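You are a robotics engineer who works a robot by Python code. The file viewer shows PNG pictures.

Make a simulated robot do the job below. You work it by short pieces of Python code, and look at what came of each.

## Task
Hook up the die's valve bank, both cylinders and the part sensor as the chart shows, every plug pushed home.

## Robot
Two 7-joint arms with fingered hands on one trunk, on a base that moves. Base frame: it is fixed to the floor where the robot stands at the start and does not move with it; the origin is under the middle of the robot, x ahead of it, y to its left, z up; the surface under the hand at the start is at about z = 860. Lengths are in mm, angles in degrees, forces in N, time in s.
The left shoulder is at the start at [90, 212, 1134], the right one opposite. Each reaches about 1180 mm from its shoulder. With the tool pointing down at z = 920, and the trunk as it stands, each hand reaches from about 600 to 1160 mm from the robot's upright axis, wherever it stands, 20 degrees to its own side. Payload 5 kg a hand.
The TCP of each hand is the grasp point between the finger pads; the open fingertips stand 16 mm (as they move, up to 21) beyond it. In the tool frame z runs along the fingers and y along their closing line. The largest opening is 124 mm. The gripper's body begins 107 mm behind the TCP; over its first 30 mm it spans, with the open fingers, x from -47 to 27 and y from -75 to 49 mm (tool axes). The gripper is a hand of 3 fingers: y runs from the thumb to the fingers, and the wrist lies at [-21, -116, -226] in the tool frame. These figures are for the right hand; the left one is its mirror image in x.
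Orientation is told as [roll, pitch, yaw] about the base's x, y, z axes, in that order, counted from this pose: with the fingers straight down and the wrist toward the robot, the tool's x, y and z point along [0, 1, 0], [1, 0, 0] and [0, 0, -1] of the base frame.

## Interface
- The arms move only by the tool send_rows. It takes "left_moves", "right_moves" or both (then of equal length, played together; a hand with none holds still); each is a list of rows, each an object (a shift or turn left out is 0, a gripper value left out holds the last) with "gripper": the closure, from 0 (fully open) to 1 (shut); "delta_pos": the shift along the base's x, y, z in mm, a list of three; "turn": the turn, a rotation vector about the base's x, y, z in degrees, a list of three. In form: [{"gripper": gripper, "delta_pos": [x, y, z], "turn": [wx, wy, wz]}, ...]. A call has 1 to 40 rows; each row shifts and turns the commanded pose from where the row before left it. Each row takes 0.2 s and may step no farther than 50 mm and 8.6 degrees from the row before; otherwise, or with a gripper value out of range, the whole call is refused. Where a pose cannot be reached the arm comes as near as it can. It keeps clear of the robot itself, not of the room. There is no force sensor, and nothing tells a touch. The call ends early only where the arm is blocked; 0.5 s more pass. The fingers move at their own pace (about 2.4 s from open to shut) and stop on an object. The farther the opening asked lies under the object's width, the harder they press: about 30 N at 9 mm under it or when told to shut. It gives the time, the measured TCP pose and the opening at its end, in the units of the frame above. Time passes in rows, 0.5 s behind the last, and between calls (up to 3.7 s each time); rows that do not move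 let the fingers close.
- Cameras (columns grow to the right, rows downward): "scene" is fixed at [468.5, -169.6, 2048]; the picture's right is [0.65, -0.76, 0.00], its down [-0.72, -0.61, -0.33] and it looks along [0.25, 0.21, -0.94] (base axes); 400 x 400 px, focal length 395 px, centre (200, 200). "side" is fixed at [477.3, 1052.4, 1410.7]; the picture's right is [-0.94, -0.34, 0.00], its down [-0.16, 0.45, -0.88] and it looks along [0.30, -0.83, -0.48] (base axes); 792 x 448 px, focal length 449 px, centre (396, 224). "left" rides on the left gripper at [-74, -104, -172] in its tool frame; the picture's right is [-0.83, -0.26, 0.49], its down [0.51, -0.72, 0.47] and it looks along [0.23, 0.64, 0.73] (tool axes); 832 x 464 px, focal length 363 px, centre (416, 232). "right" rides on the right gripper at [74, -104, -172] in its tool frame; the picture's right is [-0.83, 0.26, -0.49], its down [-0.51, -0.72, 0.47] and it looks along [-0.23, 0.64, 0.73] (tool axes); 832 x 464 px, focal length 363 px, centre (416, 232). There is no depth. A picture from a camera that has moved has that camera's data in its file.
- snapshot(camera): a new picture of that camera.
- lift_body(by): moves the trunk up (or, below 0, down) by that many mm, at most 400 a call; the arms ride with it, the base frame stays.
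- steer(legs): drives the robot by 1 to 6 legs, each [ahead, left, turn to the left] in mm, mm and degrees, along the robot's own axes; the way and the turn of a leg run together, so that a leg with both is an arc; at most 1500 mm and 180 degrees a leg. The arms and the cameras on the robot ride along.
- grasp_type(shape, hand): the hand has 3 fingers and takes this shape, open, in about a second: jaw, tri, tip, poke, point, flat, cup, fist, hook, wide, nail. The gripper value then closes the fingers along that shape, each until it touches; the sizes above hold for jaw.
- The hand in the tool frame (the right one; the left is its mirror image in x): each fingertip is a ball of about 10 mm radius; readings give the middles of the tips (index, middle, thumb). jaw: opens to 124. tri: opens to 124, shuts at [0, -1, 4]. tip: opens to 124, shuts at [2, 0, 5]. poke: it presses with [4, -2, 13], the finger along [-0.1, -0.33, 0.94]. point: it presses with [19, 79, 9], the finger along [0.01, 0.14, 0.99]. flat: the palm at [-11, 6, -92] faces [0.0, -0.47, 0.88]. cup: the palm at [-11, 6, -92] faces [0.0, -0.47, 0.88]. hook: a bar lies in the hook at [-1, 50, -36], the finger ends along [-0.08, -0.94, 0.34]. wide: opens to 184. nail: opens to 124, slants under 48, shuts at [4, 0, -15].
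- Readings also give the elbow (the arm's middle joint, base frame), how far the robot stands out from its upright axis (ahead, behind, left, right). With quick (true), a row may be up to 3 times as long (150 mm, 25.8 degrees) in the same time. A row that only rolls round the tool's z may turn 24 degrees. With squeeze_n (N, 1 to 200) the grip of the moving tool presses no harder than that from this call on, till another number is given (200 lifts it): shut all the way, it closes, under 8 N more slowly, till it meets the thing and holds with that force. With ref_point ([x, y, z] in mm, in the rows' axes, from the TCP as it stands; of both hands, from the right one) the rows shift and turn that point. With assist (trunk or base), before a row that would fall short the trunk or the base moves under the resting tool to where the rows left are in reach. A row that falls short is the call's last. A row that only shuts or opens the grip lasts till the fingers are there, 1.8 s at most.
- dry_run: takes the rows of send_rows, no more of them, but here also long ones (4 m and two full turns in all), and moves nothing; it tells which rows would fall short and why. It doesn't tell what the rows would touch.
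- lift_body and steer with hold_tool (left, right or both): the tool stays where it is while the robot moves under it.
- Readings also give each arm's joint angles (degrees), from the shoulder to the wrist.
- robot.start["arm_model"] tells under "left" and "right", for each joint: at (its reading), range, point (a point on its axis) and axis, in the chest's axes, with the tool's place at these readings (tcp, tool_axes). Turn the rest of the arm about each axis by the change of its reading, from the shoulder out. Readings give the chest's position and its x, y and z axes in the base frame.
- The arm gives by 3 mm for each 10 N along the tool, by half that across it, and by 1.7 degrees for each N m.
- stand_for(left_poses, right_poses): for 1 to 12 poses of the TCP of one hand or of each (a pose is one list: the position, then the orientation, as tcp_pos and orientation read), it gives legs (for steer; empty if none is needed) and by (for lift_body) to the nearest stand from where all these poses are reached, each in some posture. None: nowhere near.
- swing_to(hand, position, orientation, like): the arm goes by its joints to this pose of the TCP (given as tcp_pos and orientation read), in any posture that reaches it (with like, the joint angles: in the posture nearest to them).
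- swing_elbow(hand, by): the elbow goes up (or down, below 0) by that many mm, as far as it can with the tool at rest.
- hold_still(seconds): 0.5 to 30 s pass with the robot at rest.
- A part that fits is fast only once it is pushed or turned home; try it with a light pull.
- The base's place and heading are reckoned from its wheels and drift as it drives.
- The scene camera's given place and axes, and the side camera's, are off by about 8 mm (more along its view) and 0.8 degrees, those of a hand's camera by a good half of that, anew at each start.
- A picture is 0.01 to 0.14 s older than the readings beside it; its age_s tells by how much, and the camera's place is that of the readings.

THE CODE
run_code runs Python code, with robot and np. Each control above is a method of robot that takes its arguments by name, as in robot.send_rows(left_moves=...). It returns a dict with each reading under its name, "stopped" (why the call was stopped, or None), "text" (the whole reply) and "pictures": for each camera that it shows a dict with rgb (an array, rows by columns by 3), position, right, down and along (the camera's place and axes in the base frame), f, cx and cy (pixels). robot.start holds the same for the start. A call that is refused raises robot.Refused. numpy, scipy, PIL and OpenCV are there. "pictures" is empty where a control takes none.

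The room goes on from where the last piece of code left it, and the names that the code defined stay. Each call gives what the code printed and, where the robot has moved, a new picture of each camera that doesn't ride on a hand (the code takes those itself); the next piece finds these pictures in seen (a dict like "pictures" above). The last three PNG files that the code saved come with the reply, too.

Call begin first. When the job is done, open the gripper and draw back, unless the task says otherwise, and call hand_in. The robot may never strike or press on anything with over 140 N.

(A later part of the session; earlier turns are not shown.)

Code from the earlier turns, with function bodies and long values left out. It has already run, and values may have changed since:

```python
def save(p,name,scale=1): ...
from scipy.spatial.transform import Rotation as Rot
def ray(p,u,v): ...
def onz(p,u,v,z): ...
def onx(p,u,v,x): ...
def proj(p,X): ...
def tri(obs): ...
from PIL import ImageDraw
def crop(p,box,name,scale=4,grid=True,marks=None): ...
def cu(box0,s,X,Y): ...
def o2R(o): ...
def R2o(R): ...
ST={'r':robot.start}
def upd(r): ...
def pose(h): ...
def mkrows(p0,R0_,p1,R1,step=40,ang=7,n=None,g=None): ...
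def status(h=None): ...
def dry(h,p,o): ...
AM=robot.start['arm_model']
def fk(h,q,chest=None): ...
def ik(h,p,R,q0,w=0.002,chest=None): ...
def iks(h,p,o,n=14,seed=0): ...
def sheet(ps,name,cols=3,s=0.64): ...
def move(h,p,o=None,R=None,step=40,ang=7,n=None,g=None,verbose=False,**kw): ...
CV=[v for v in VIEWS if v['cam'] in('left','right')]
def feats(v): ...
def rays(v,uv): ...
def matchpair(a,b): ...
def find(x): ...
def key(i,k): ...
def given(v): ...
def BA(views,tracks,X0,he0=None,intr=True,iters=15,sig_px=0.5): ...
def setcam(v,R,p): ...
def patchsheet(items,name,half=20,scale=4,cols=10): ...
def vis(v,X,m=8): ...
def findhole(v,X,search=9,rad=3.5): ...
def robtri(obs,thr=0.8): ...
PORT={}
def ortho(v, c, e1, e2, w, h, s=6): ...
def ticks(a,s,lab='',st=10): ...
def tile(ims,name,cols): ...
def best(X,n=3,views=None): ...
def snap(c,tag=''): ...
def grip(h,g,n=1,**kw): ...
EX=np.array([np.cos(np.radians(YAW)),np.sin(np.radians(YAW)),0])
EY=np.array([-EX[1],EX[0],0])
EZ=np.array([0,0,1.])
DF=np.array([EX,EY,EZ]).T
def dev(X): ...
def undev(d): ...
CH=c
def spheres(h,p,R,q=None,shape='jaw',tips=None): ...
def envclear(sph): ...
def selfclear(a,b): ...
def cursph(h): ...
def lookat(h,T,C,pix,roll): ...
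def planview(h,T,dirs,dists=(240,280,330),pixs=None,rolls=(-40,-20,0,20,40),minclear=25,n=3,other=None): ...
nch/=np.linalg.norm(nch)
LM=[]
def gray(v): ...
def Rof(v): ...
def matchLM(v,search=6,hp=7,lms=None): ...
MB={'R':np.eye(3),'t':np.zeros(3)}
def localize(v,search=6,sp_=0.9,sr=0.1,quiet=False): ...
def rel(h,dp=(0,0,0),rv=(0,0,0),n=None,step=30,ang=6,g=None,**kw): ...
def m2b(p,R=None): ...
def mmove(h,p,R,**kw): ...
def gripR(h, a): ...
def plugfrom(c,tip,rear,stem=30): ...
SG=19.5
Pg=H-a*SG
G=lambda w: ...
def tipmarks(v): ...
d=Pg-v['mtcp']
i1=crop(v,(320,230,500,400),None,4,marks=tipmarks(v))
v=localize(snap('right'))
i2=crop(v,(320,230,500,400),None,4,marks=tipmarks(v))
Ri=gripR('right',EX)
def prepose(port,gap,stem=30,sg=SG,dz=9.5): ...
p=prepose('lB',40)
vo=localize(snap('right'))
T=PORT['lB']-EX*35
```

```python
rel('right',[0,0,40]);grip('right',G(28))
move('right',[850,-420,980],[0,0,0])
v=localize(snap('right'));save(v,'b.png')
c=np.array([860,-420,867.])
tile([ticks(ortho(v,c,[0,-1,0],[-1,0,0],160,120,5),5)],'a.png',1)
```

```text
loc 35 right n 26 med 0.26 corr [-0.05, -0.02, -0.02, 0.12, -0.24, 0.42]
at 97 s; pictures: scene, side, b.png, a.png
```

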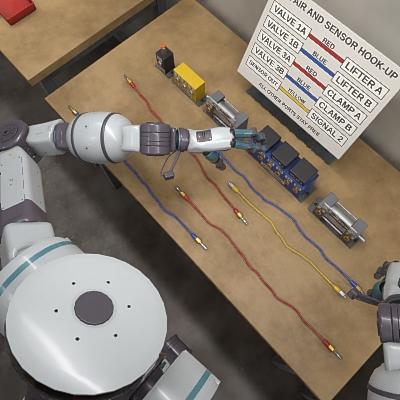

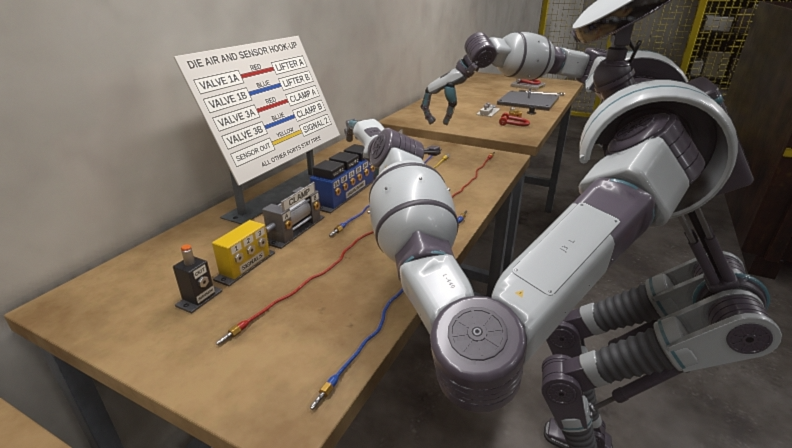

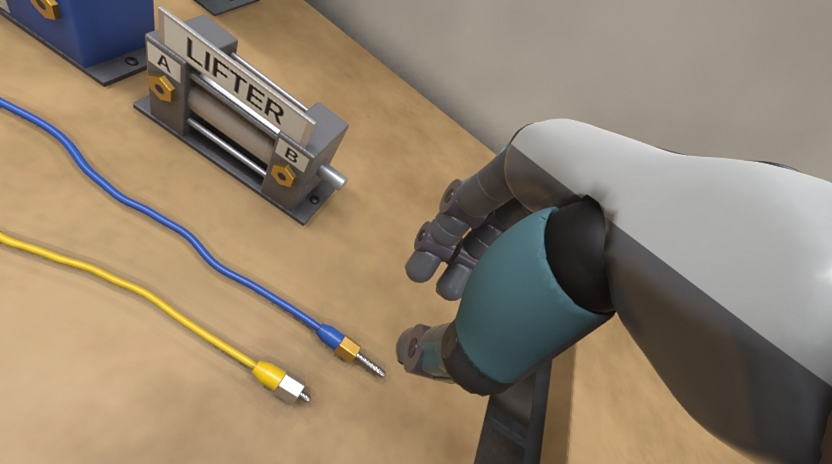

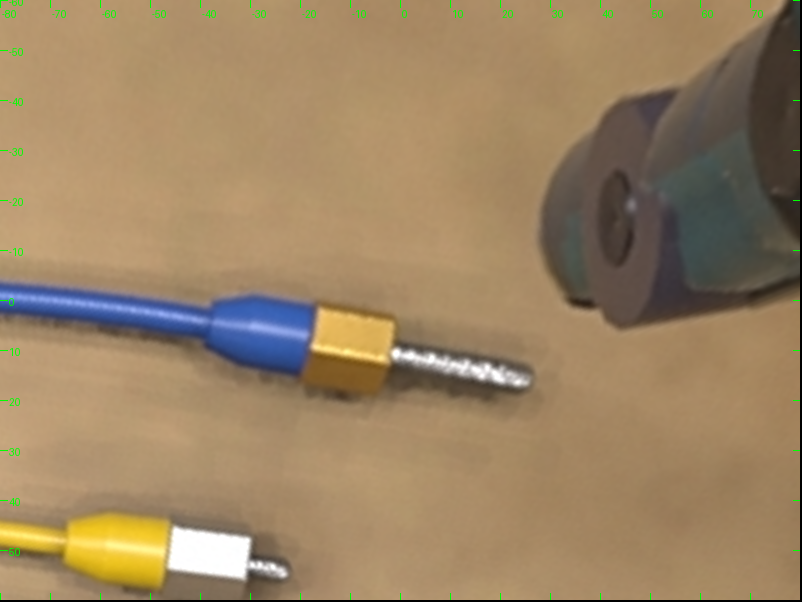

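```python
H,a=plugfrom(c,(27,16),(-39,4.3))
def hover(h,H,a,sg=SG,w=28,R=None,off=(0,0,0)):
    Rg=gripR(h,a) if R is None else R;Pg=H-a*sg+np.array(off,float);Pg[2]=876
    mmove(h,Pg+[0,0,50],Rg,g=G(w));mmove(h,Pg+[0,0,20],Rg,step=10)
    v=localize(snap(h));print('hover',v['mtcp']-Pg,R2o(v['mR'])-R2o(Rg),ST['r'][h+'_gripper_width'])
    return v,Pg,Rg
def fing(h,v=None,box=None,s=4):
    v=v or localize(snap(h),quiet=True)
    print(' t',ST['r']['clock'],'tcp',v['mtcp'],'read',ST['r'][h+'_tcp_pos'],'w',ST['r'][h+'_gripper_width'],ST['r'][h+'_fingertips'])
    box=box or ((370,255,480,365) if h=='right' else (352,255,462,365))
    return crop(v,box,None,s,False)
v,Pg,Rg=hover('right',H,a)
d=Pg-v['mtcp'];d[2]=874.0-v['mtcp'][2]
rel('right',d,n=5);ims=[fing('right')]
grip('right',1,3,squeeze_n=7);ims.append(fing('right'))
rel('right',[0,0,10],n=2);ims.append(fing('right'))
for i in range(3):
    upd(robot.hold_still(seconds=4));ims.append(fing('right'))
tile(ims,'a.png',3)
```

```text
len 67.0 H [ 849.3 -417.   867. ] dir -100.1
loc 36 right n 14 med 0.32 corr [-0.07, 0.01, -0.01, 0.41, -0.11, -0.83]
hover [ 2.1 -1.4 18.4] [0.1 0.1 0.1] 27.1
 t 100.7 tcp [ 851.9 -397.3  876.7] read [852.5, -397.1, 876.7] w 27.3 [[12.0, 22.5, 5.2], [-11.8, 23.8, 5.2], [0.4, -23.3, 4.5]]
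 t 102.3 tcp [ 851.8 -397.1  877.3] read [852.6, -396.9, 877.5] w 5.6 [[11.9, 12.8, 4.7], [-12.0, 12.2, 4.5], [-0.2, -17.5, 3.8]]
 t 103.2 tcp [ 852.1 -397.1  884.7] read [852.1, -397.3, 884.2] w 5.3 [[12.3, 9.6, 4.1], [-12.4, 9.6, 5.1], [0.6, -13.0, 3.4]]
 t 107.3 tcp [ 851.8 -397.   886.4] read [851.9, -397.5, 885.4] w 1.9 [[11.0, 7.6, 4.5], [-11.7, 8.3, 5.1], [-0.1, -11.1, 3.2]]
 t 111.3 tcp [ 851.7 -397.   886.4] read [851.9, -397.5, 885.4] w 1.9 [[11.0, 7.6, 4.5], [-11.7, 8.3, 5.1], [-0.1, -11.1, 3.2]]
 t 115.3 tcp [ 851.8 -397.   886.4] read [851.9, -397.5, 885.4] w 1.9 [[11.0, 7.6, 4.5], [-11.7, 8.3, 5.1], [-0.1, -11.1, 3.2]]
at 115 s; pictures: scene, side, a.png
```

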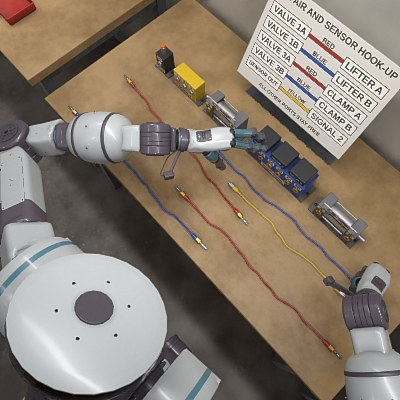

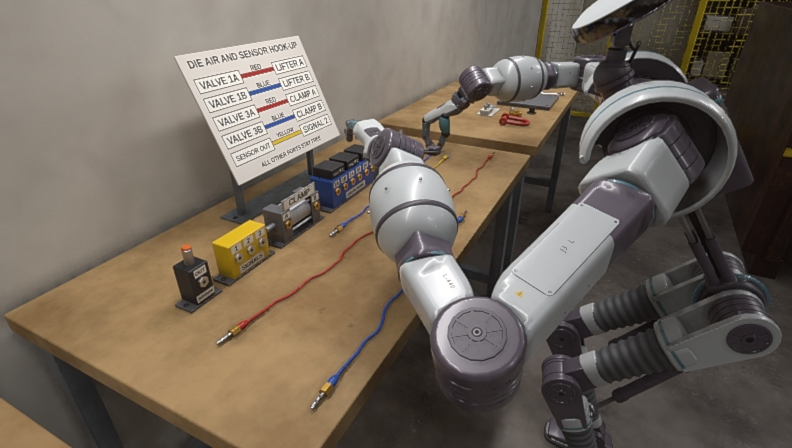

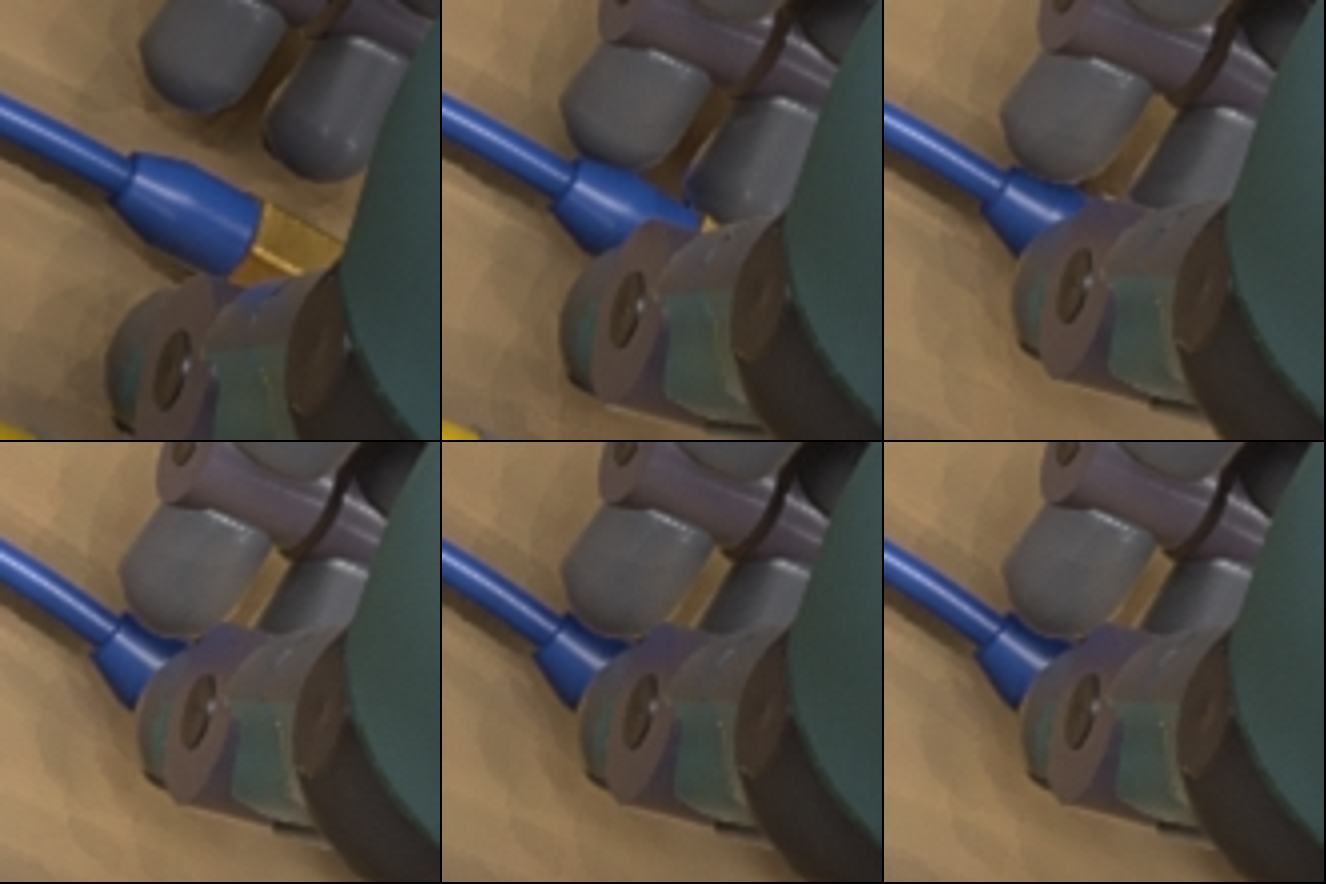

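```python
grip('right',G(28),2);rel('right',[0,0,-8],n=2)
grip('right',1,2,squeeze_n=12)
rel('right',[28,0,0.5],rv=[0,0,6],n=5)
grip('right',G(28),2);rel('right',[0,0,60]);
upd(robot.grasp_type(shape='nail',hand='right'))
r=grip('right',G(28),3);print(r['right_fingertips'],r['right_gripper_width'])
move('right',[860,-425,960],[0,0,0])
v=localize(snap('right'));save(v,'b.png')
c=np.array([875,-410,867.])
tile([ticks(ortho(v,c,[0,-1,0],[-1,0,0],140,100,5),5)],'a.png',1)
```

```text
[[4.3, 24.4, -15.4], [-12.6, -3.7, -55.6], [3.1, -25.1, -16.7]] 28.6
loc 43 right n 23 med 0.35 corr [-0.05, 0.01, 0.03, -0.71, -0.3, 1.12]
at 128 s; pictures: scene, side, b.png, a.png
```

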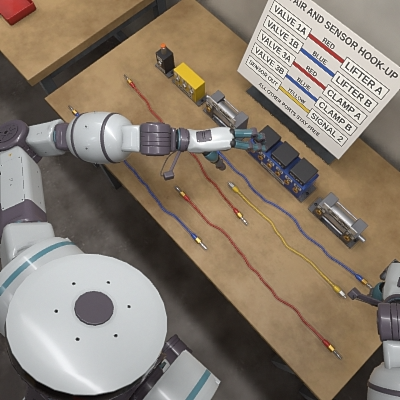

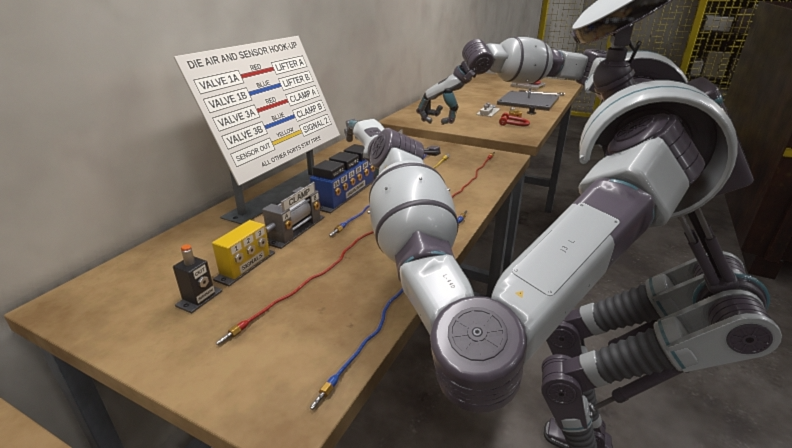

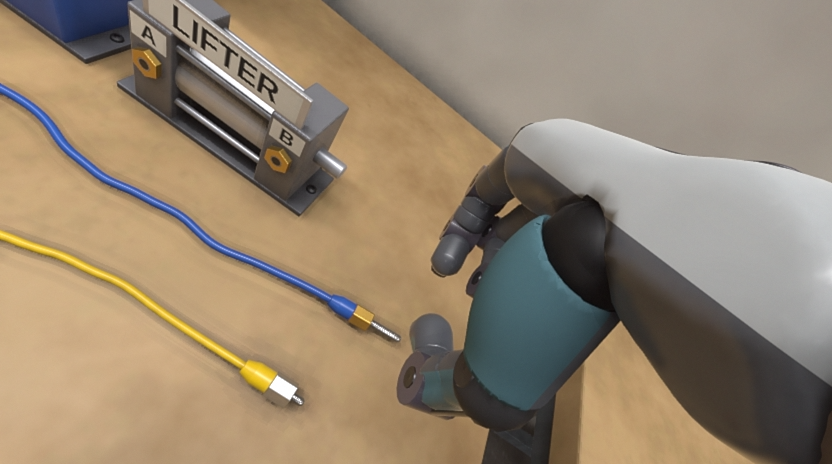

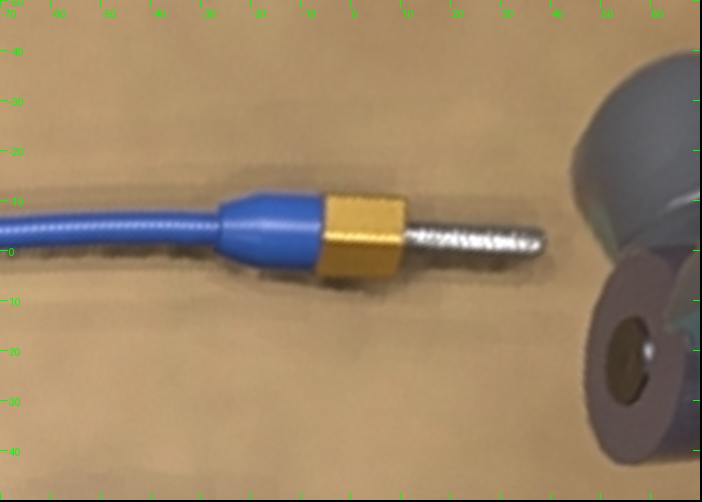

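```python
H,a=plugfrom(c,(39.3,-1.7),(-26.5,-4.8))
def hover(h,H,a,sg,w=28,zt=876,R=None,off=(0,0,0)):
    Rg=gripR(h,a) if R is None else R;Pg=H-a*sg+np.array(off,float);Pg[2]=zt
    mmove(h,Pg+[0,0,55],Rg,g=G(w));mmove(h,Pg+[0,0,22],Rg,step=10)
    v=localize(snap(h));print('hover',v['mtcp']-Pg,R2o(v['mR'])-R2o(Rg),ST['r'][h+'_gripper_width'])
    return v,Pg,Rg
v,Pg,Rg=hover('right',H,a,10-4,zt=856)
d=Pg-v['mtcp'];d[2]=859-v['mtcp'][2]
rel('right',d,n=5);ims=[fing('right')]
for i in range(3):
    rel('right',[0,0,-2],n=1);ims.append(fing('right'))
tile([ims[0],ims[-1]],'a.png',2)
c1=planview('left',H,[(85,15),(80,20),(75,15),(85,25)],dists=(300,350,400,450),pixs=[(560,200),(500,110),(680,200),(430,80)])
status()
```

```text
len 65.9 H [ 878.1 -419.4  867. ] dir -92.7
loc 44 right n 8 med 0.25 corr [0.02, 0.02, 0.0, -0.51, 0.29, 0.13]
hover [ 0.7  0.8 22.6] [0.3 0.1 0.2] 29.3
 t 131.0 tcp [ 879.9 -412.6  857.9] read [880.6, -413.0, 858.4] w 29.3 [[4.3, 24.4, -15.4], [-12.6, -3.7, -55.6], [3.1, -25.1, -16.7]]
 t 131.6 tcp [ 880.1 -413.7  857. ] read [879.8, -414.5, 857.1] w 29.3 [[4.3, 24.4, -15.4], [-12.6, -3.7, -55.6], [3.1, -25.1, -16.7]]
 t 132.1 tcp [ 880.6 -413.7  855.3] read [880.6, -413.6, 854.3] w 29.3 [[4.3, 24.4, -15.4], [-12.6, -3.7, -55.6], [3.1, -25.1, -16.7]]
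 t 132.7 tcp [ 880.5 -413.1  854.3] read [880.7, -414.5, 854.0] w 29.4 [[4.3, 24.4, -15.4], [-12.6, -3.7, -55.6], [3.1, -25.1, -16.7]]
left [907.2, 74.0, 1006.7] [-7.9, -39.6, -38.4] w 124.1 q [83.1, 60.3, -47.1, 130.2, 50.1, -33.7, 34.7] elbow [522.4, 611.3, 981.6]
right [880.7, -414.5, 854.0] [0.1, 0.1, -3.2] w 29.4 q [101.9, 82.6, -73.7, 122.7, 56.9, -61.2, 51.0] elbow [400.2, -680.5, 1106.9]
t 132.7 base [220.6, 1.0, 0.1] chest [292.7, -1.2, 1144.2]
at 133 s; pictures: scene, side, a.png
```

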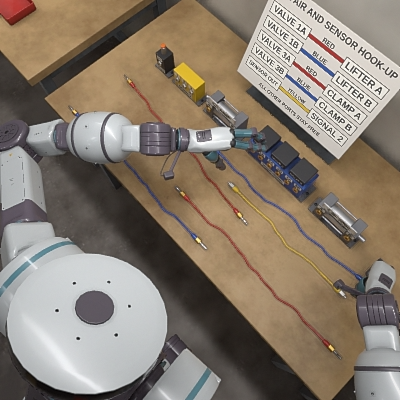

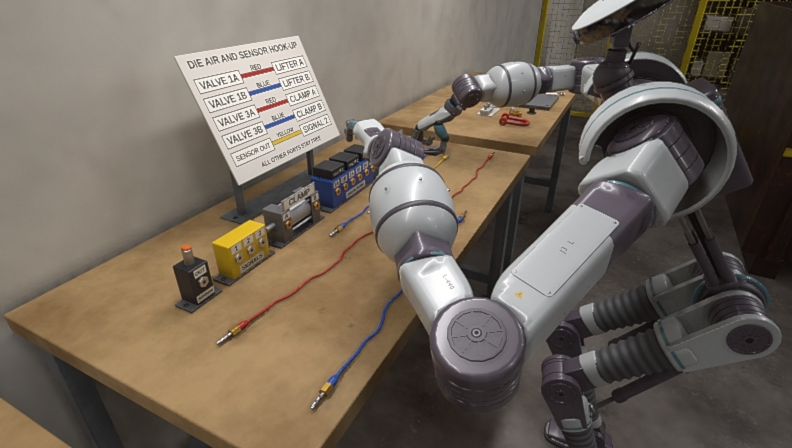

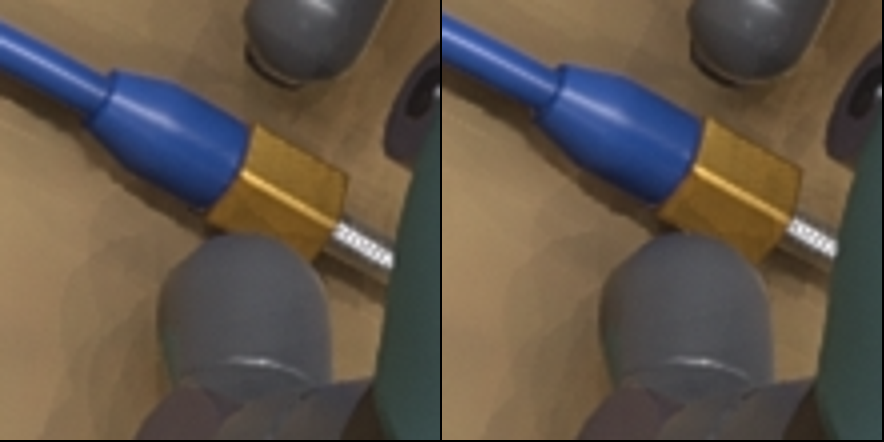

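```python
rel('right',[-2,0,-1],n=1);ims=[fing('right')]
grip('right',1,2,squeeze_n=5);ims.append(fing('right'))
rel('right',[0,0,10],n=2);ims.append(fing('right'))
for i in range(3):
    upd(robot.hold_still(seconds=4));ims.append(fing('right'))
tile(ims,'a.png',3)
```

```text
t 133.2 tcp [ 878.6 -412.8  855.8] read [878.3, -414.1, 855.6] w 29.2 [[3.9, 24.1, -14.1], [-12.6, -3.7, -55.6], [3.1, -25.1, -16.7]]
 t 134.7 tcp [ 878.  -413.1  853.9] read [878.4, -413.5, 853.9] w 13.7 [[6.3, 15.4, -16.4], [-12.6, -4.2, -61.1], [3.1, -17.9, -16.7]]
 t 135.6 tcp [ 877.1 -413.1  861.6] read [877.2, -413.8, 862.3] w 11.9 [[4.5, 14.3, -14.6], [-12.3, -4.4, -69.1], [3.1, -17.9, -16.7]]
 t 139.6 tcp [ 877.3 -413.2  861.8] read [877.3, -413.9, 862.4] w 9.4 [[5.7, 13.9, -14.4], [-12.9, -3.5, -69.1], [2.1, -18.2, -15.8]]
 t 143.6 tcp [ 877.3 -413.2  861.9] read [877.3, -413.9, 862.4] w 9.4 [[5.7, 13.9, -14.4], [-12.9, -3.5, -69.1], [2.1, -18.2, -15.8]]
 t 147.6 tcp [ 877.3 -413.2  861.8] read [877.3, -413.9, 862.4] w 9.4 [[5.7, 13.9, -14.4], [-12.9, -3.5, -69.1], [2.1, -18.2, -15.8]]
at 148 s; pictures: scene, side, a.png
```

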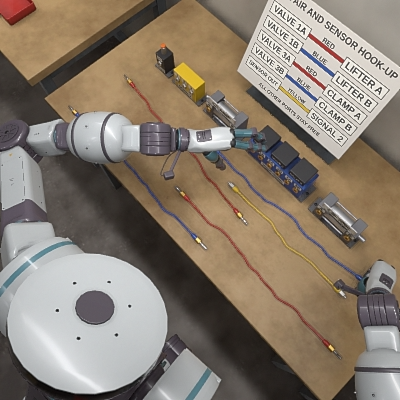

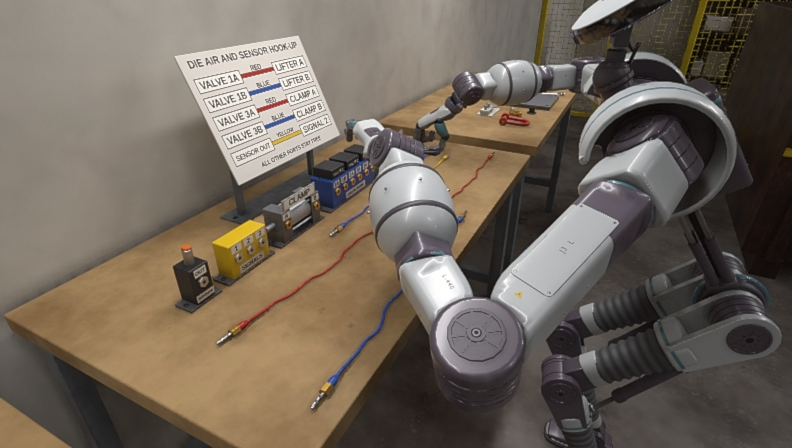

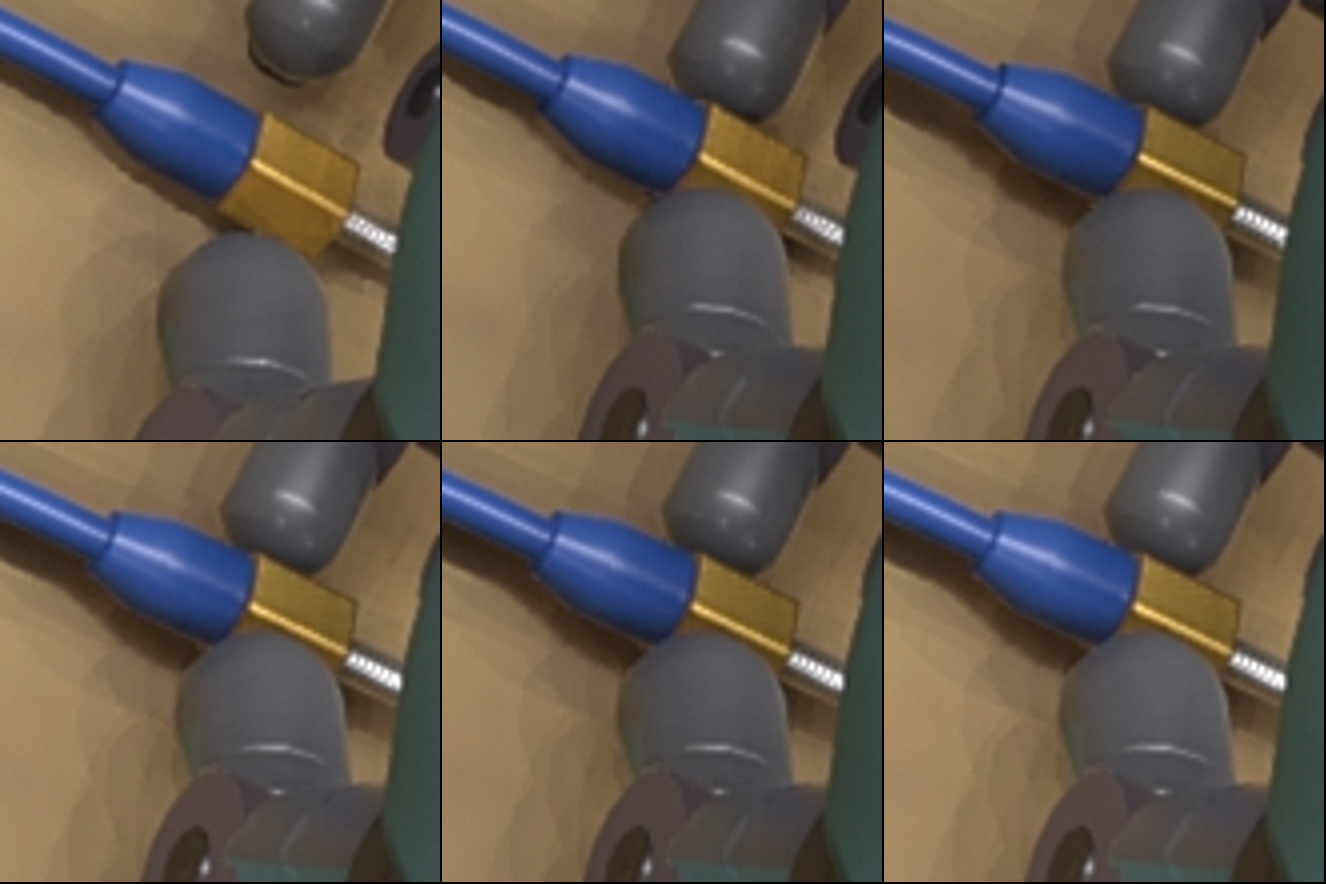

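```python
rel('right',[0,0,8],n=2);ims=[fing('right')]
for s in (10,16):
    grip('right',1,2,squeeze_n=s);upd(robot.hold_still(seconds=2));ims.append(fing('right'))
    upd(robot.hold_still(seconds=5));ims.append(fing('right'))
tile(ims,'a.png',3)
```

```text
t 148.4 tcp [ 877.3 -413.1  870.1] read [877.8, -413.0, 870.0] w 9.4 [[5.7, 13.9, -14.4], [-12.9, -3.5, -69.1], [2.1, -18.2, -15.8]]
 t 151.1 tcp [ 877.4 -413.2  869.8] read [877.9, -413.0, 869.7] w 8.4 [[6.2, 12.4, -15.5], [-12.6, -2.6, -70.3], [2.1, -18.2, -15.8]]
 t 156.1 tcp [ 877.4 -413.2  869.7] read [877.9, -413.0, 869.6] w 8.8 [[6.2, 12.4, -15.5], [-12.6, -2.6, -70.3], [3.1, -17.8, -15.5]]
 t 159.1 tcp [ 877.4 -413.2  869.7] read [877.8, -413.0, 869.6] w 6.0 [[5.4, 11.4, -13.7], [-13.2, -2.1, -71.2], [2.4, -16.2, -16.4]]
 t 164.1 tcp [ 877.4 -413.3  869.8] read [877.9, -413.1, 869.7] w 5.3 [[7.1, 11.8, -14.6], [-13.2, -2.1, -71.2], [4.3, -15.7, -16.2]]
at 164 s; pictures: scene, side, a.png
```

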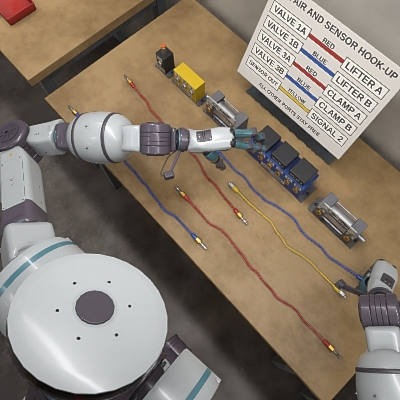

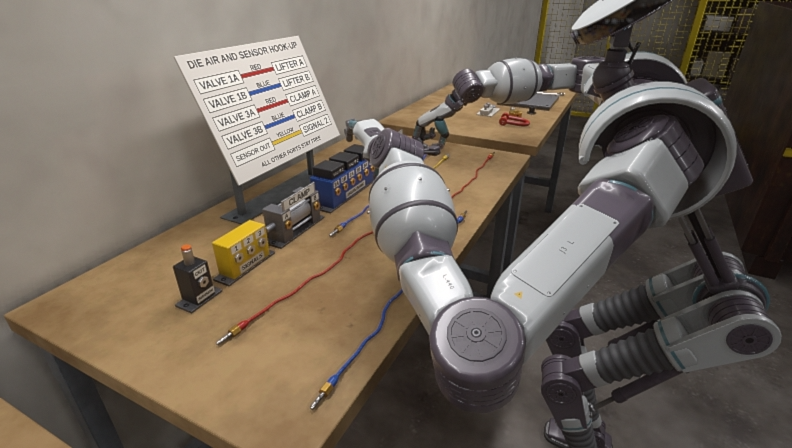

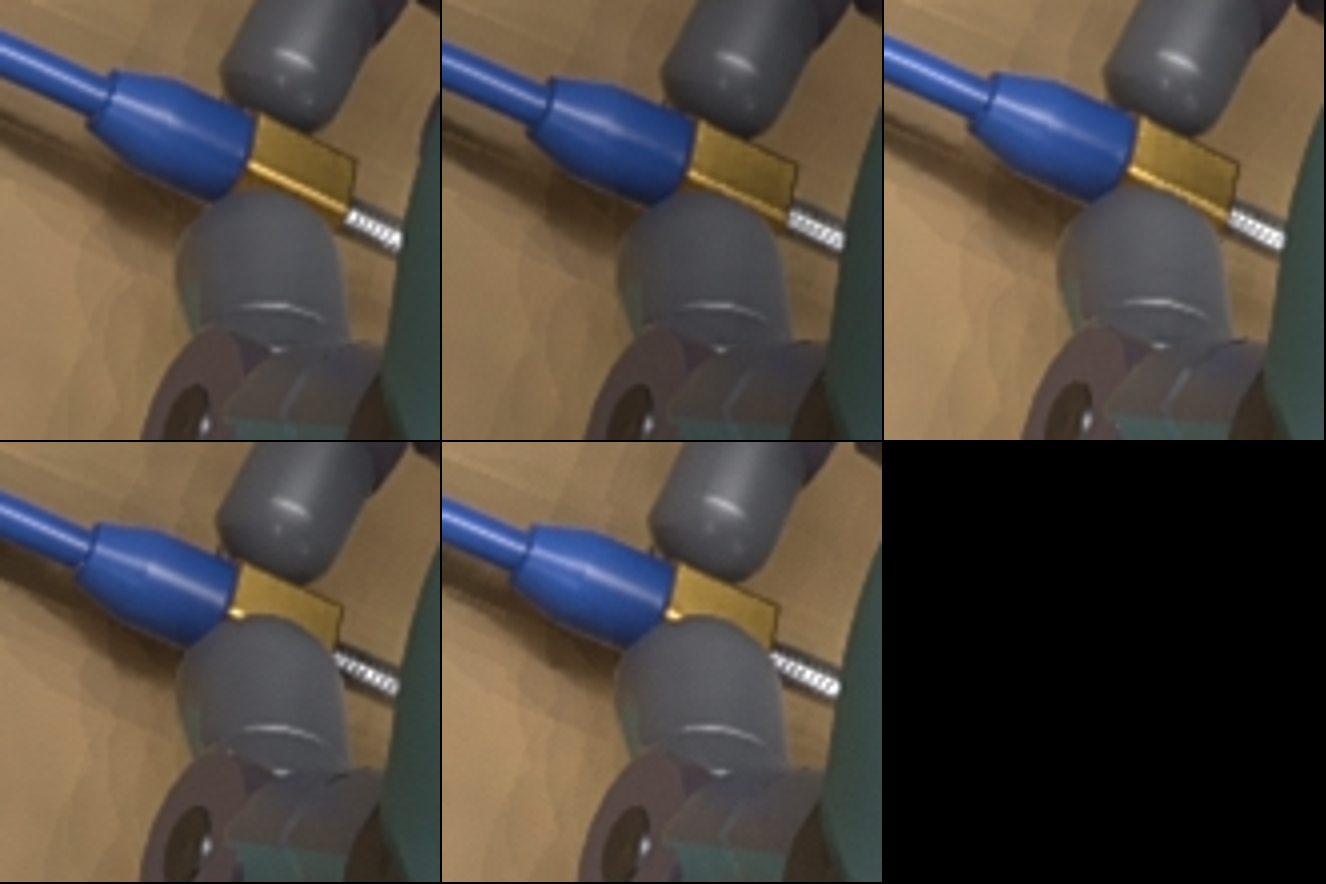

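```python
rel('right',[0,0,12],n=2);ims=[fing('right')]
p0,R0_=pose('right');pt=PORT['lB']-EX*(30+30+8);pt[2]=882
pm=undev([-65,-450,882])
mmove('right',pm,o2R([0,0,40]),step=8,ang=4);ims.append(fing('right'))
if ST['r']['right_gripper_width']>3:
    mmove('right',pt,Ri,step=8,ang=4);vo=localize(snap('right'));ims.append(fing('right',vo))
    save(vo,'b.png')
tile(ims,'a.png',3)
```

```text
t 164.9 tcp [ 876.9 -413.3  882.2] read [876.7, -413.1, 882.9] w 5.3 [[7.1, 11.8, -14.6], [-13.2, -2.1, -71.2], [4.3, -15.7, -16.2]]
 t 167.4 tcp [ 862.4 -353.2  880.5] read [861.8, -352.2, 880.9] w 5.3 [[7.1, 11.8, -14.6], [-13.2, -2.1, -71.2], [4.3, -15.7, -16.2]]
loc 62 right n 104 med 0.19 corr [-0.03, 0.02, 0.05, 0.14, 1.28, -0.68]
 t 170.0 tcp [ 868.3 -288.8  882.2] read [867.5, -289.3, 882.9] w 5.3 [[7.1, 11.8, -14.6], [-13.2, -2.1, -71.2], [4.3, -15.7, -16.2]]
at 170 s; pictures: scene, side, b.png, a.png
```

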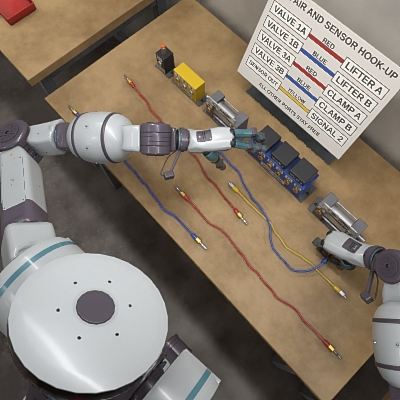

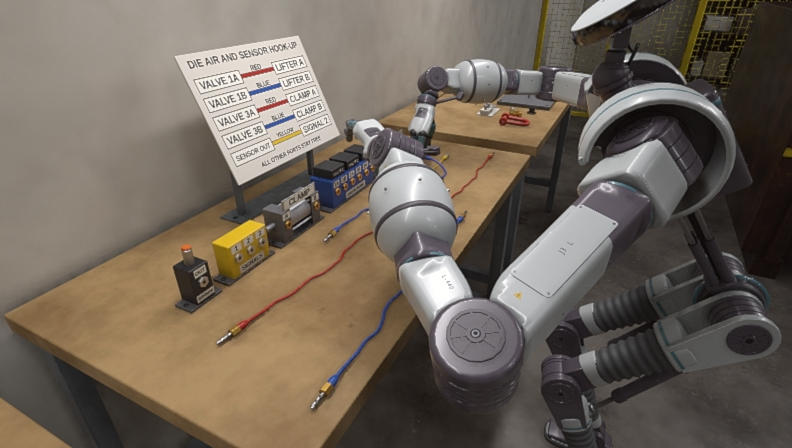

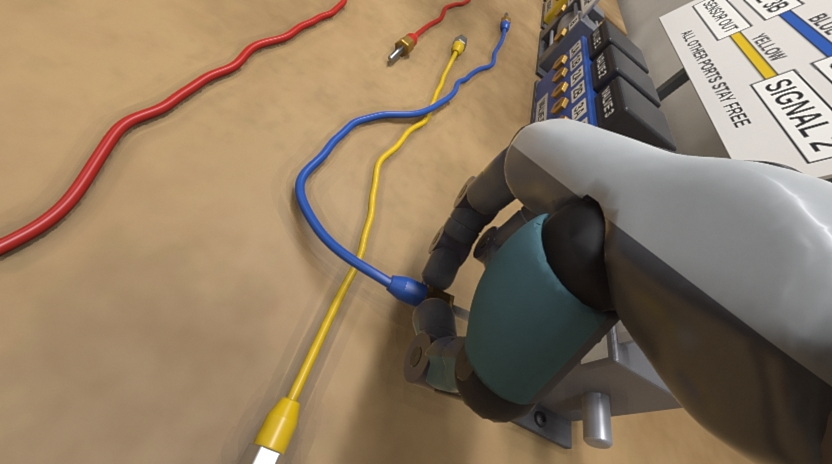

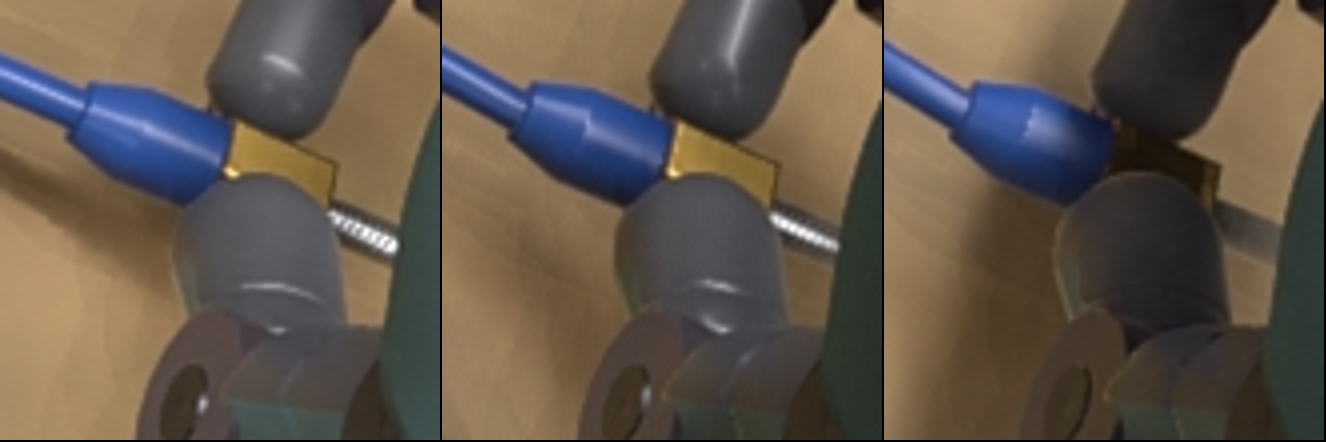

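```python
rel('right',[0,0,900-vo['mtcp'][2]],n=3)
T=PORT['lB']-EX*50
c1=planview('left',T,[(80,20),(70,22),(60,22),(50,22),(75,30),(60,30)],dists=(260,300,350,400),pixs=[(560,200),(500,110),(680,200),(430,80),(600,300)],n=5)
status()
```

```text
(60, 30, 350, (600, 300), 20) [ 922. -150. 1034.] [ 10. -41. -73.] [100.  35. -62. 117.  60. -33.   9.] [25. 65.]
(60, 30, 350, (560, 200), 20) [ 927. -122.  996.] [ 13. -26. -71.] [103.  35. -64. 117.  60. -49.   9.] [39. 59.]
(60, 30, 350, (600, 300), 40) [ 906. -171. 1058.] [ 31. -36. -96.] [104.  34. -64. 117.  69. -33. -14.] [51. 53.]
(60, 22, 350, (600, 300), 40) [ 899. -153. 1042.] [ 37. -42. -99.] [111.  41. -79. 120.  53. -12.   4.] [44. 55.]
(60, 22, 350, (560, 200), 40) [ 920. -128. 1008.] [ 35. -30. -90.] [103.  38. -68. 121.  53. -35.  -3.] [32. 45.]
left [907.3, 73.8, 1006.7] [-7.9, -39.6, -38.4] w 124.1 q [82.9, 60.3, -47.1, 130.2, 50.0, -33.6, 34.7] elbow [521.4, 611.2, 983.6]
right [867.2, -288.5, 899.6] [0.2, -0.3, 82.5] w 5.3 q [106.5, 69.3, -70.3, 108.3, 112.5, -69.3, -48.5] elbow [502.8, -648.1, 1087.3]
t 171.1 base [220.6, 1.0, 0.1] chest [293.5, -0.1, 1146.3]
at 171 s; pictures: scene, side
```

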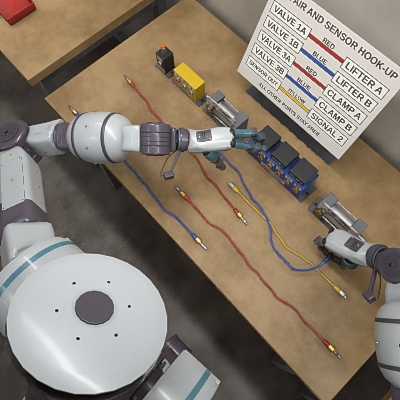

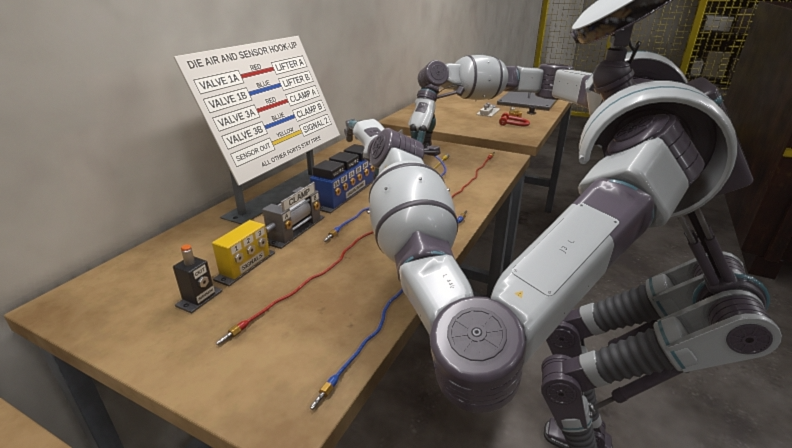

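```python
r=upd(robot.swing_elbow(hand='left',by=110));grip('left',G(20),2);status('left')
PIX=[(560,200),(500,110),(680,200),(430,80),(600,300),(330,80),(600,80),(720,300)]
c1=planview('left',T,[(85,15),(85,22),(90,20),(80,20),(90,28),(80,12)],dists=(280,330,380,430),pixs=PIX,rolls=(-20,0,20,40,60),n=6)
```

```text
left [907.3, 73.9, 1006.6] [-7.9, -39.6, -38.4] w 18.9 q [110.0, 66.6, -78.6, 130.3, 36.4, -23.7, 56.5] elbow [528.8, 636.6, 1086.6]
t 175.3 base [220.6, 1.0, 0.1] chest [293.7, -0.3, 1143.3]
(90, 28, 280, (720, 300), 60) [1008. -238. 1038.] [  25.  -49. -106.] [126.  25. -99.  86.  16.  26.  59.] [38. 84.]
(85, 22, 280, (680, 200), 60) [1007. -213. 1024.] [  42.  -41. -112.] [125.  29. -97.  95.  14.  15.  45.] [26. 74.]
(90, 28, 280, (680, 200), 60) [1012. -236. 1032.] [  39.  -35. -115.] [ 133.   24. -105.   89.   11.   21.   52.] [35. 73.]
(90, 28, 330, (720, 300), 60) [1014. -194. 1061.] [  25.  -49. -106.] [129.  29. -99.  87.  15.  29.  62.] [ 61. 109.]
(80, 20, 330, (720, 300), 60) [ 994. -153. 1044.] [ 27. -57. -98.] [115.  37. -87. 100.  21.  16.  48.] [ 38. 112.]
(85, 22, 330, (720, 300), 60) [1006. -168. 1048.] [  26.  -55. -102.] [121.  34. -92.  94.  19.  23.  54.] [ 43. 112.]
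at 175 s; pictures: scene, side
```

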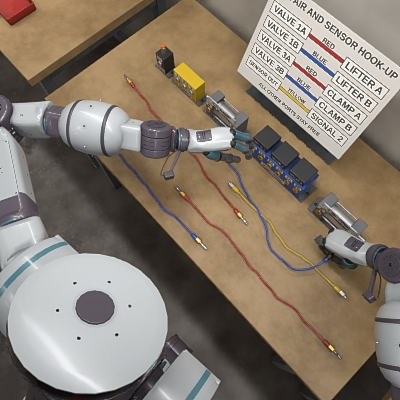

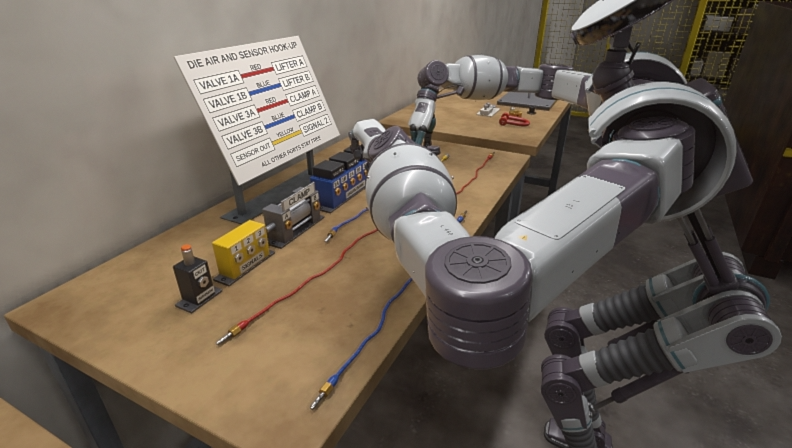

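```python
from scipy.spatial.transform import Slerp
def pathclear(h,p1,R1,n=8,other=None):
    o='left' if h=='right' else 'right';so=cursph(o) if other is None else other
    p0,R0_=pose(h);q=np.array(ST['r'][h+'_joint angles']);sl=Slerp([0,1],Rot.from_matrix([R0_,R1]));me=ms=1e9;em=0
    for t in np.linspace(0,1,n+1)[1:]:
        p=p0+(p1-p0)*t;R=sl(t).as_matrix();q,e=ik(h,p,R,q);s=spheres(h,p,R,q,ST['r'][h+'_shape'])
        me=min(me,envclear(s));ms=min(ms,selfclear(s,so));em=max(em,e)
    return round(me),round(ms),round(em,2),q.round()
def b2m(p): return MB['R']@np.array(p)+MB['t']
def envclear(sph):
    m=1e9
    for c,r in sph:
        c=b2m(c);d=dev(c);xe=630+0.07*(c[1]+220)-15
        m=min(m,np.hypot(max(c[2]-875,0),max(0,xe-c[0]))-r)
        if -450<d[1]<520: m=min(m,np.hypot(max(0,-d[0]-2),max(0,c[2]-970))-r)
        m=min(m,(np.polyval(CH,max(c[2],985))-d[0])*0.9-r)
    return m
def planview(h,T,dirs,dists=(280,330,380),pixs=None,rolls=(-20,0,20,35,50),minclear=25,n=3,other=None,q6max=-15,maxik=60):
    o='left' if h=='right' else 'right';so=cursph(o) if other is None else other
    q0=np.array(ST['r'][h+'_joint angles']);p0,R0_=pose(h);out=[];sg=1 if h=='left' else -1
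    pixs=pixs or PIX
    if h=='right': pixs=[(831-a,b) for a,b in pixs]
    cand=[]
    for az,el in dirs:
        d=(-EX*np.cos(np.radians(az))+sg*EY*np.sin(np.radians(az)))*np.cos(np.radians(el))+EZ*np.sin(np.radians(el))
        for ds in dists:
            for pix in pixs:
                for ro in rolls:
                    p,R=m2b(*lookat(h,T,np.array(T)+d*ds,pix,ro*sg))
                    s=spheres(h,p,R,None,ST['r'][h+'_shape'])
                    cl=min(envclear(s),selfclear(s,so))
                    if cl>minclear: cand.append((ds+120*(1+R[2,2])+1.0*el-0.3*min(cl,60),az,el,ds,pix,ro,p,R))
    cand.sort(key=lambda c:c[0])
    for c in cand[:maxik]:
        p,R=c[-2:];q,e=ik(h,p,R,q0)
        if e>0.1 or q[5]>q6max: continue
        s=spheres(h,p,R,q,ST['r'][h+'_shape']);cl=(envclear(s),selfclear(s,so))
        rg=np.array(AM[h]['range']);mg=np.minimum(q-rg[:,0],rg[:,1]-q).min()
        if min(cl)>minclear and mg>3:
            out.append((p,R));print(len(out)-1,c[1:6],p.round(),R2o(R).round(),q.round(),np.round(cl),'path',pathclear(h,p,R,other=so)[:3])
            if len(out)>=n: break
    return out
c1=planview('left',T,[(85,22),(90,20),(80,20),(90,28),(80,28),(75,22),(100,28)],dists=(300,340,380,420,460),n=5,maxik=150)
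```

```text
0 (80, 28, 300, (680, 200), 50) [1010. -186. 1022.] [ 28. -37. -94.] [106.  29. -68.  99.  89. -27. -35.] [27. 91.] path (20, 91, np.float64(0.0))
1 (80, 28, 340, (600, 80), 50) [1022. -134. 1022.] [ 39. -18. -97.] [122.  34. -84. 103.  80. -29. -30.] [ 32. 112.] path (21, 112, np.float64(0.0))
2 (80, 28, 340, (680, 200), 50) [1009. -151. 1041.] [ 28. -37. -94.] [104.  31. -63. 101.  91. -31. -38.] [ 44. 119.] path (30, 119, np.float64(0.0))
3 (90, 28, 340, (600, 80), 50) [1047. -160. 1022.] [  39.  -18. -107.] [110.  26. -66.  92.  94. -43. -58.] [ 30. 116.] path (20, 116, np.float64(0.0))
4 (80, 28, 380, (560, 200), 35) [ 976. -130. 1028.] [  28.  -26. -104.] [113.  34. -71. 100. 108. -40. -53.] [ 36. 104.] path (29, 104, np.float64(0.0))
at 175 s; pictures: none, as the robot has not moved
```

```python
def safego(h,pr,**kw):
    p,R=pr;p0,R0_=pose(h)
    t=robot.dry_run(**{h+'_moves':mkrows(p0,R0_,p,R)[:40]})['text']
    if 'every row is in reach' not in t: print('DRY:',t);return False
    move(h,p,R=R,**kw);return True
safego('left',c1[2]);status('left')
def plugview(v,H,a,stem=30,s=7,w=100,h=40,overlay=True,c0=0):
    # plane through the axis, facing the camera; to the right = toward the tip; x=0 at the hex front
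    d=H-v['position'];n=np.cross(a,d);n/=np.linalg.norm(n)
    if n[2]>0: n=-n
    im=ticks(ortho(v,H+a*c0,a,n,w,h,s),s,'%d %s n=%s'%(v['id'],v['cam'],np.round(n@DF,2).tolist()),st=5)
    if overlay:
        dr=ImageDraw.Draw(im);P=lambda x,y:((x-c0+w/2)*s,(y+h/2)*s)
        rs=3.15 if stem>20 else 2.7
        for sg in(1,-1):
            for x,y in [(x,rs) for x in np.arange(2,stem-1,3)]+[(-x,7) for x in (17,20,23,26)]+[(-31,5.8),(-36,4.4)]:
                X,Y=P(x,sg*y);dr.ellipse([X-1,Y-1,X+1,Y+1],fill=(255,0,255))
        for x in (stem,0,-16,-36):
            X,Y=P(x,0);dr.line([X,Y-4,X,Y+4],fill=(0,255,0));dr.line([X-4,Y,X+4,Y],fill=(0,255,0))
    return im,n
vl=localize(snap('left'));vo=localize(snap('right'))
H=vo['mtcp']+vo['mR']@[5-11,-2,-9];a=-vo['mR'][:,0]
tile([plugview(w,H,a)[0] for w in (vl,vo)],'a.png',1);save(vl,'b.png')
```

```text
left [1008.3, -151.6, 1042.2] [28.5, -37.2, -94.6] w 19.7 q [143.4, 31.9, -115.4, 100.9, 47.5, 10.1, 31.6] elbow [714.9, 435.6, 1262.2]
t 177.9 base [220.6, 1.0, 0.1] chest [293.8, -0.2, 1142.8]
loc 63 left n 22 med 0.53 corr [0.09, -0.05, 0.02, -0.1, -0.35, -0.41]
loc 64 right n 49 med 0.23 corr [0.0, -0.0, 0.0, 0.68, 0.48, -0.44]
at 178 s; pictures: scene, side, a.png, b.png
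```

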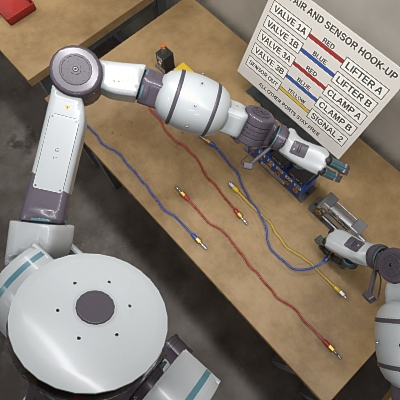

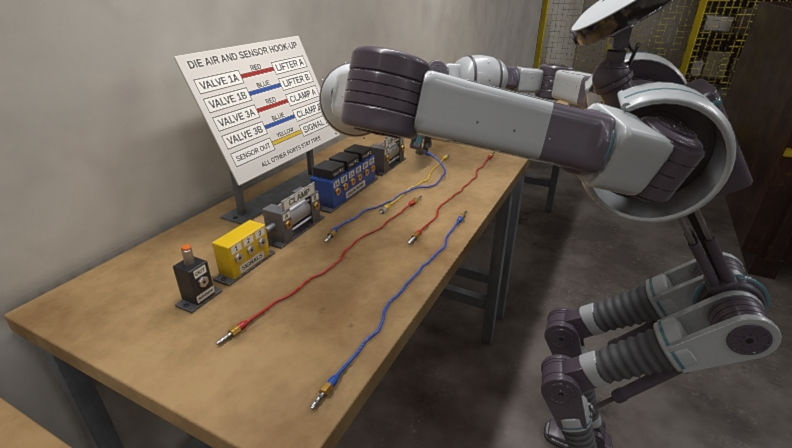

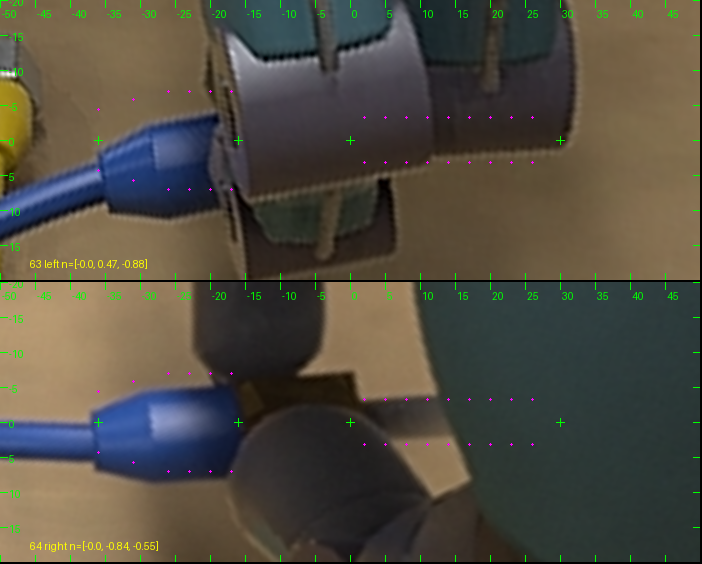

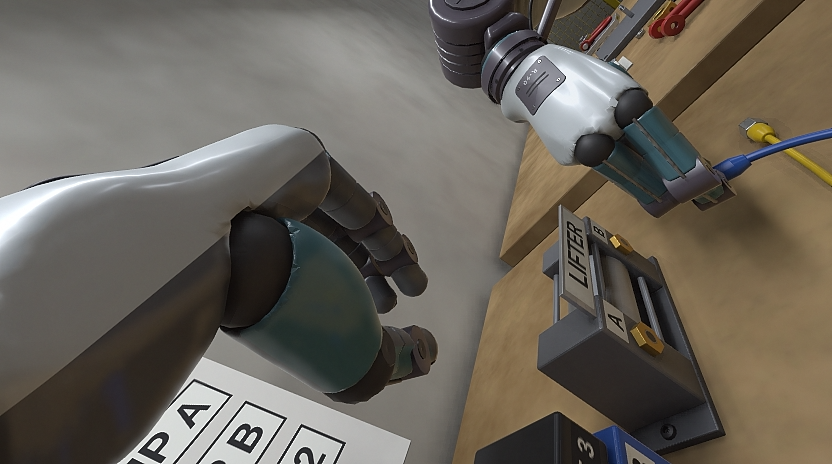

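```python
rel('right',[0,0,861.5-vo['mtcp'][2]],n=6)
grip('right',G(29),2,squeeze_n=5)
rel('right',[0,0,25],n=3)
v=localize(snap('right'));c=np.array([870,-289,867.])
dd=dev(np.array([l['X'] for l in LM if l['n'] is not nch and l['n'] is not EZ]))
for nm,lo,hi in [('valve',-210,25),('lifter',-410,-255),('clamp',70,225),('signal',265,385)]:
    m=(dd[:,1]>lo)&(dd[:,1]<hi)
    print(nm,[(z0,np.round(np.median(dd[m&(dd[:,2]>=z0)&(dd[:,2]<z0+12),0]),1)) for z0 in range(870,975,12) if (m&(dd[:,2]>=z0)&(dd[:,2]<z0+12)).sum()>1])
ims=[ticks(ortho(v,c,[0,-1,0],[-1,0,0],80,110,5),5)]
for w,y0 in ((CV[5],-90),(CV[3],-330)):
    ims.append(ticks(ortho(w,undev([6,y0,909.3]),-EY,-EZ,230 if y0==-90 else 170,130,2.6),2.6,'%d'%w['id']))
tile(ims,'a.png',3)
```

```text
loc 65 right n 53 med 0.29 corr [-0.0, 0.02, -0.01, 0.26, 0.22, -0.03]
valve [(870, np.float64(4.9)), (882, np.float64(4.9)), (894, np.float64(-0.0)), (906, np.float64(0.3)), (918, np.float64(4.8)), (930, np.float64(4.9)), (942, np.float64(8.2)), (954, np.float64(9.0)), (966, np.float64(9.5))]
lifter [(906, np.float64(0.9)), (918, np.float64(5.8)), (930, np.float64(5.5)), (942, np.float64(8.1)), (954, np.float64(6.7))]
clamp [(882, np.float64(10.5)), (894, np.float64(0.3)), (906, np.float64(0.5)), (918, np.float64(5.1)), (930, np.float64(5.3)), (954, np.float64(6.8))]
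signal [(870, np.float64(4.3)), (894, np.float64(1.0)), (906, np.float64(0.1)), (918, np.float64(5.1))]
at 182 s; pictures: scene, side, a.png
```

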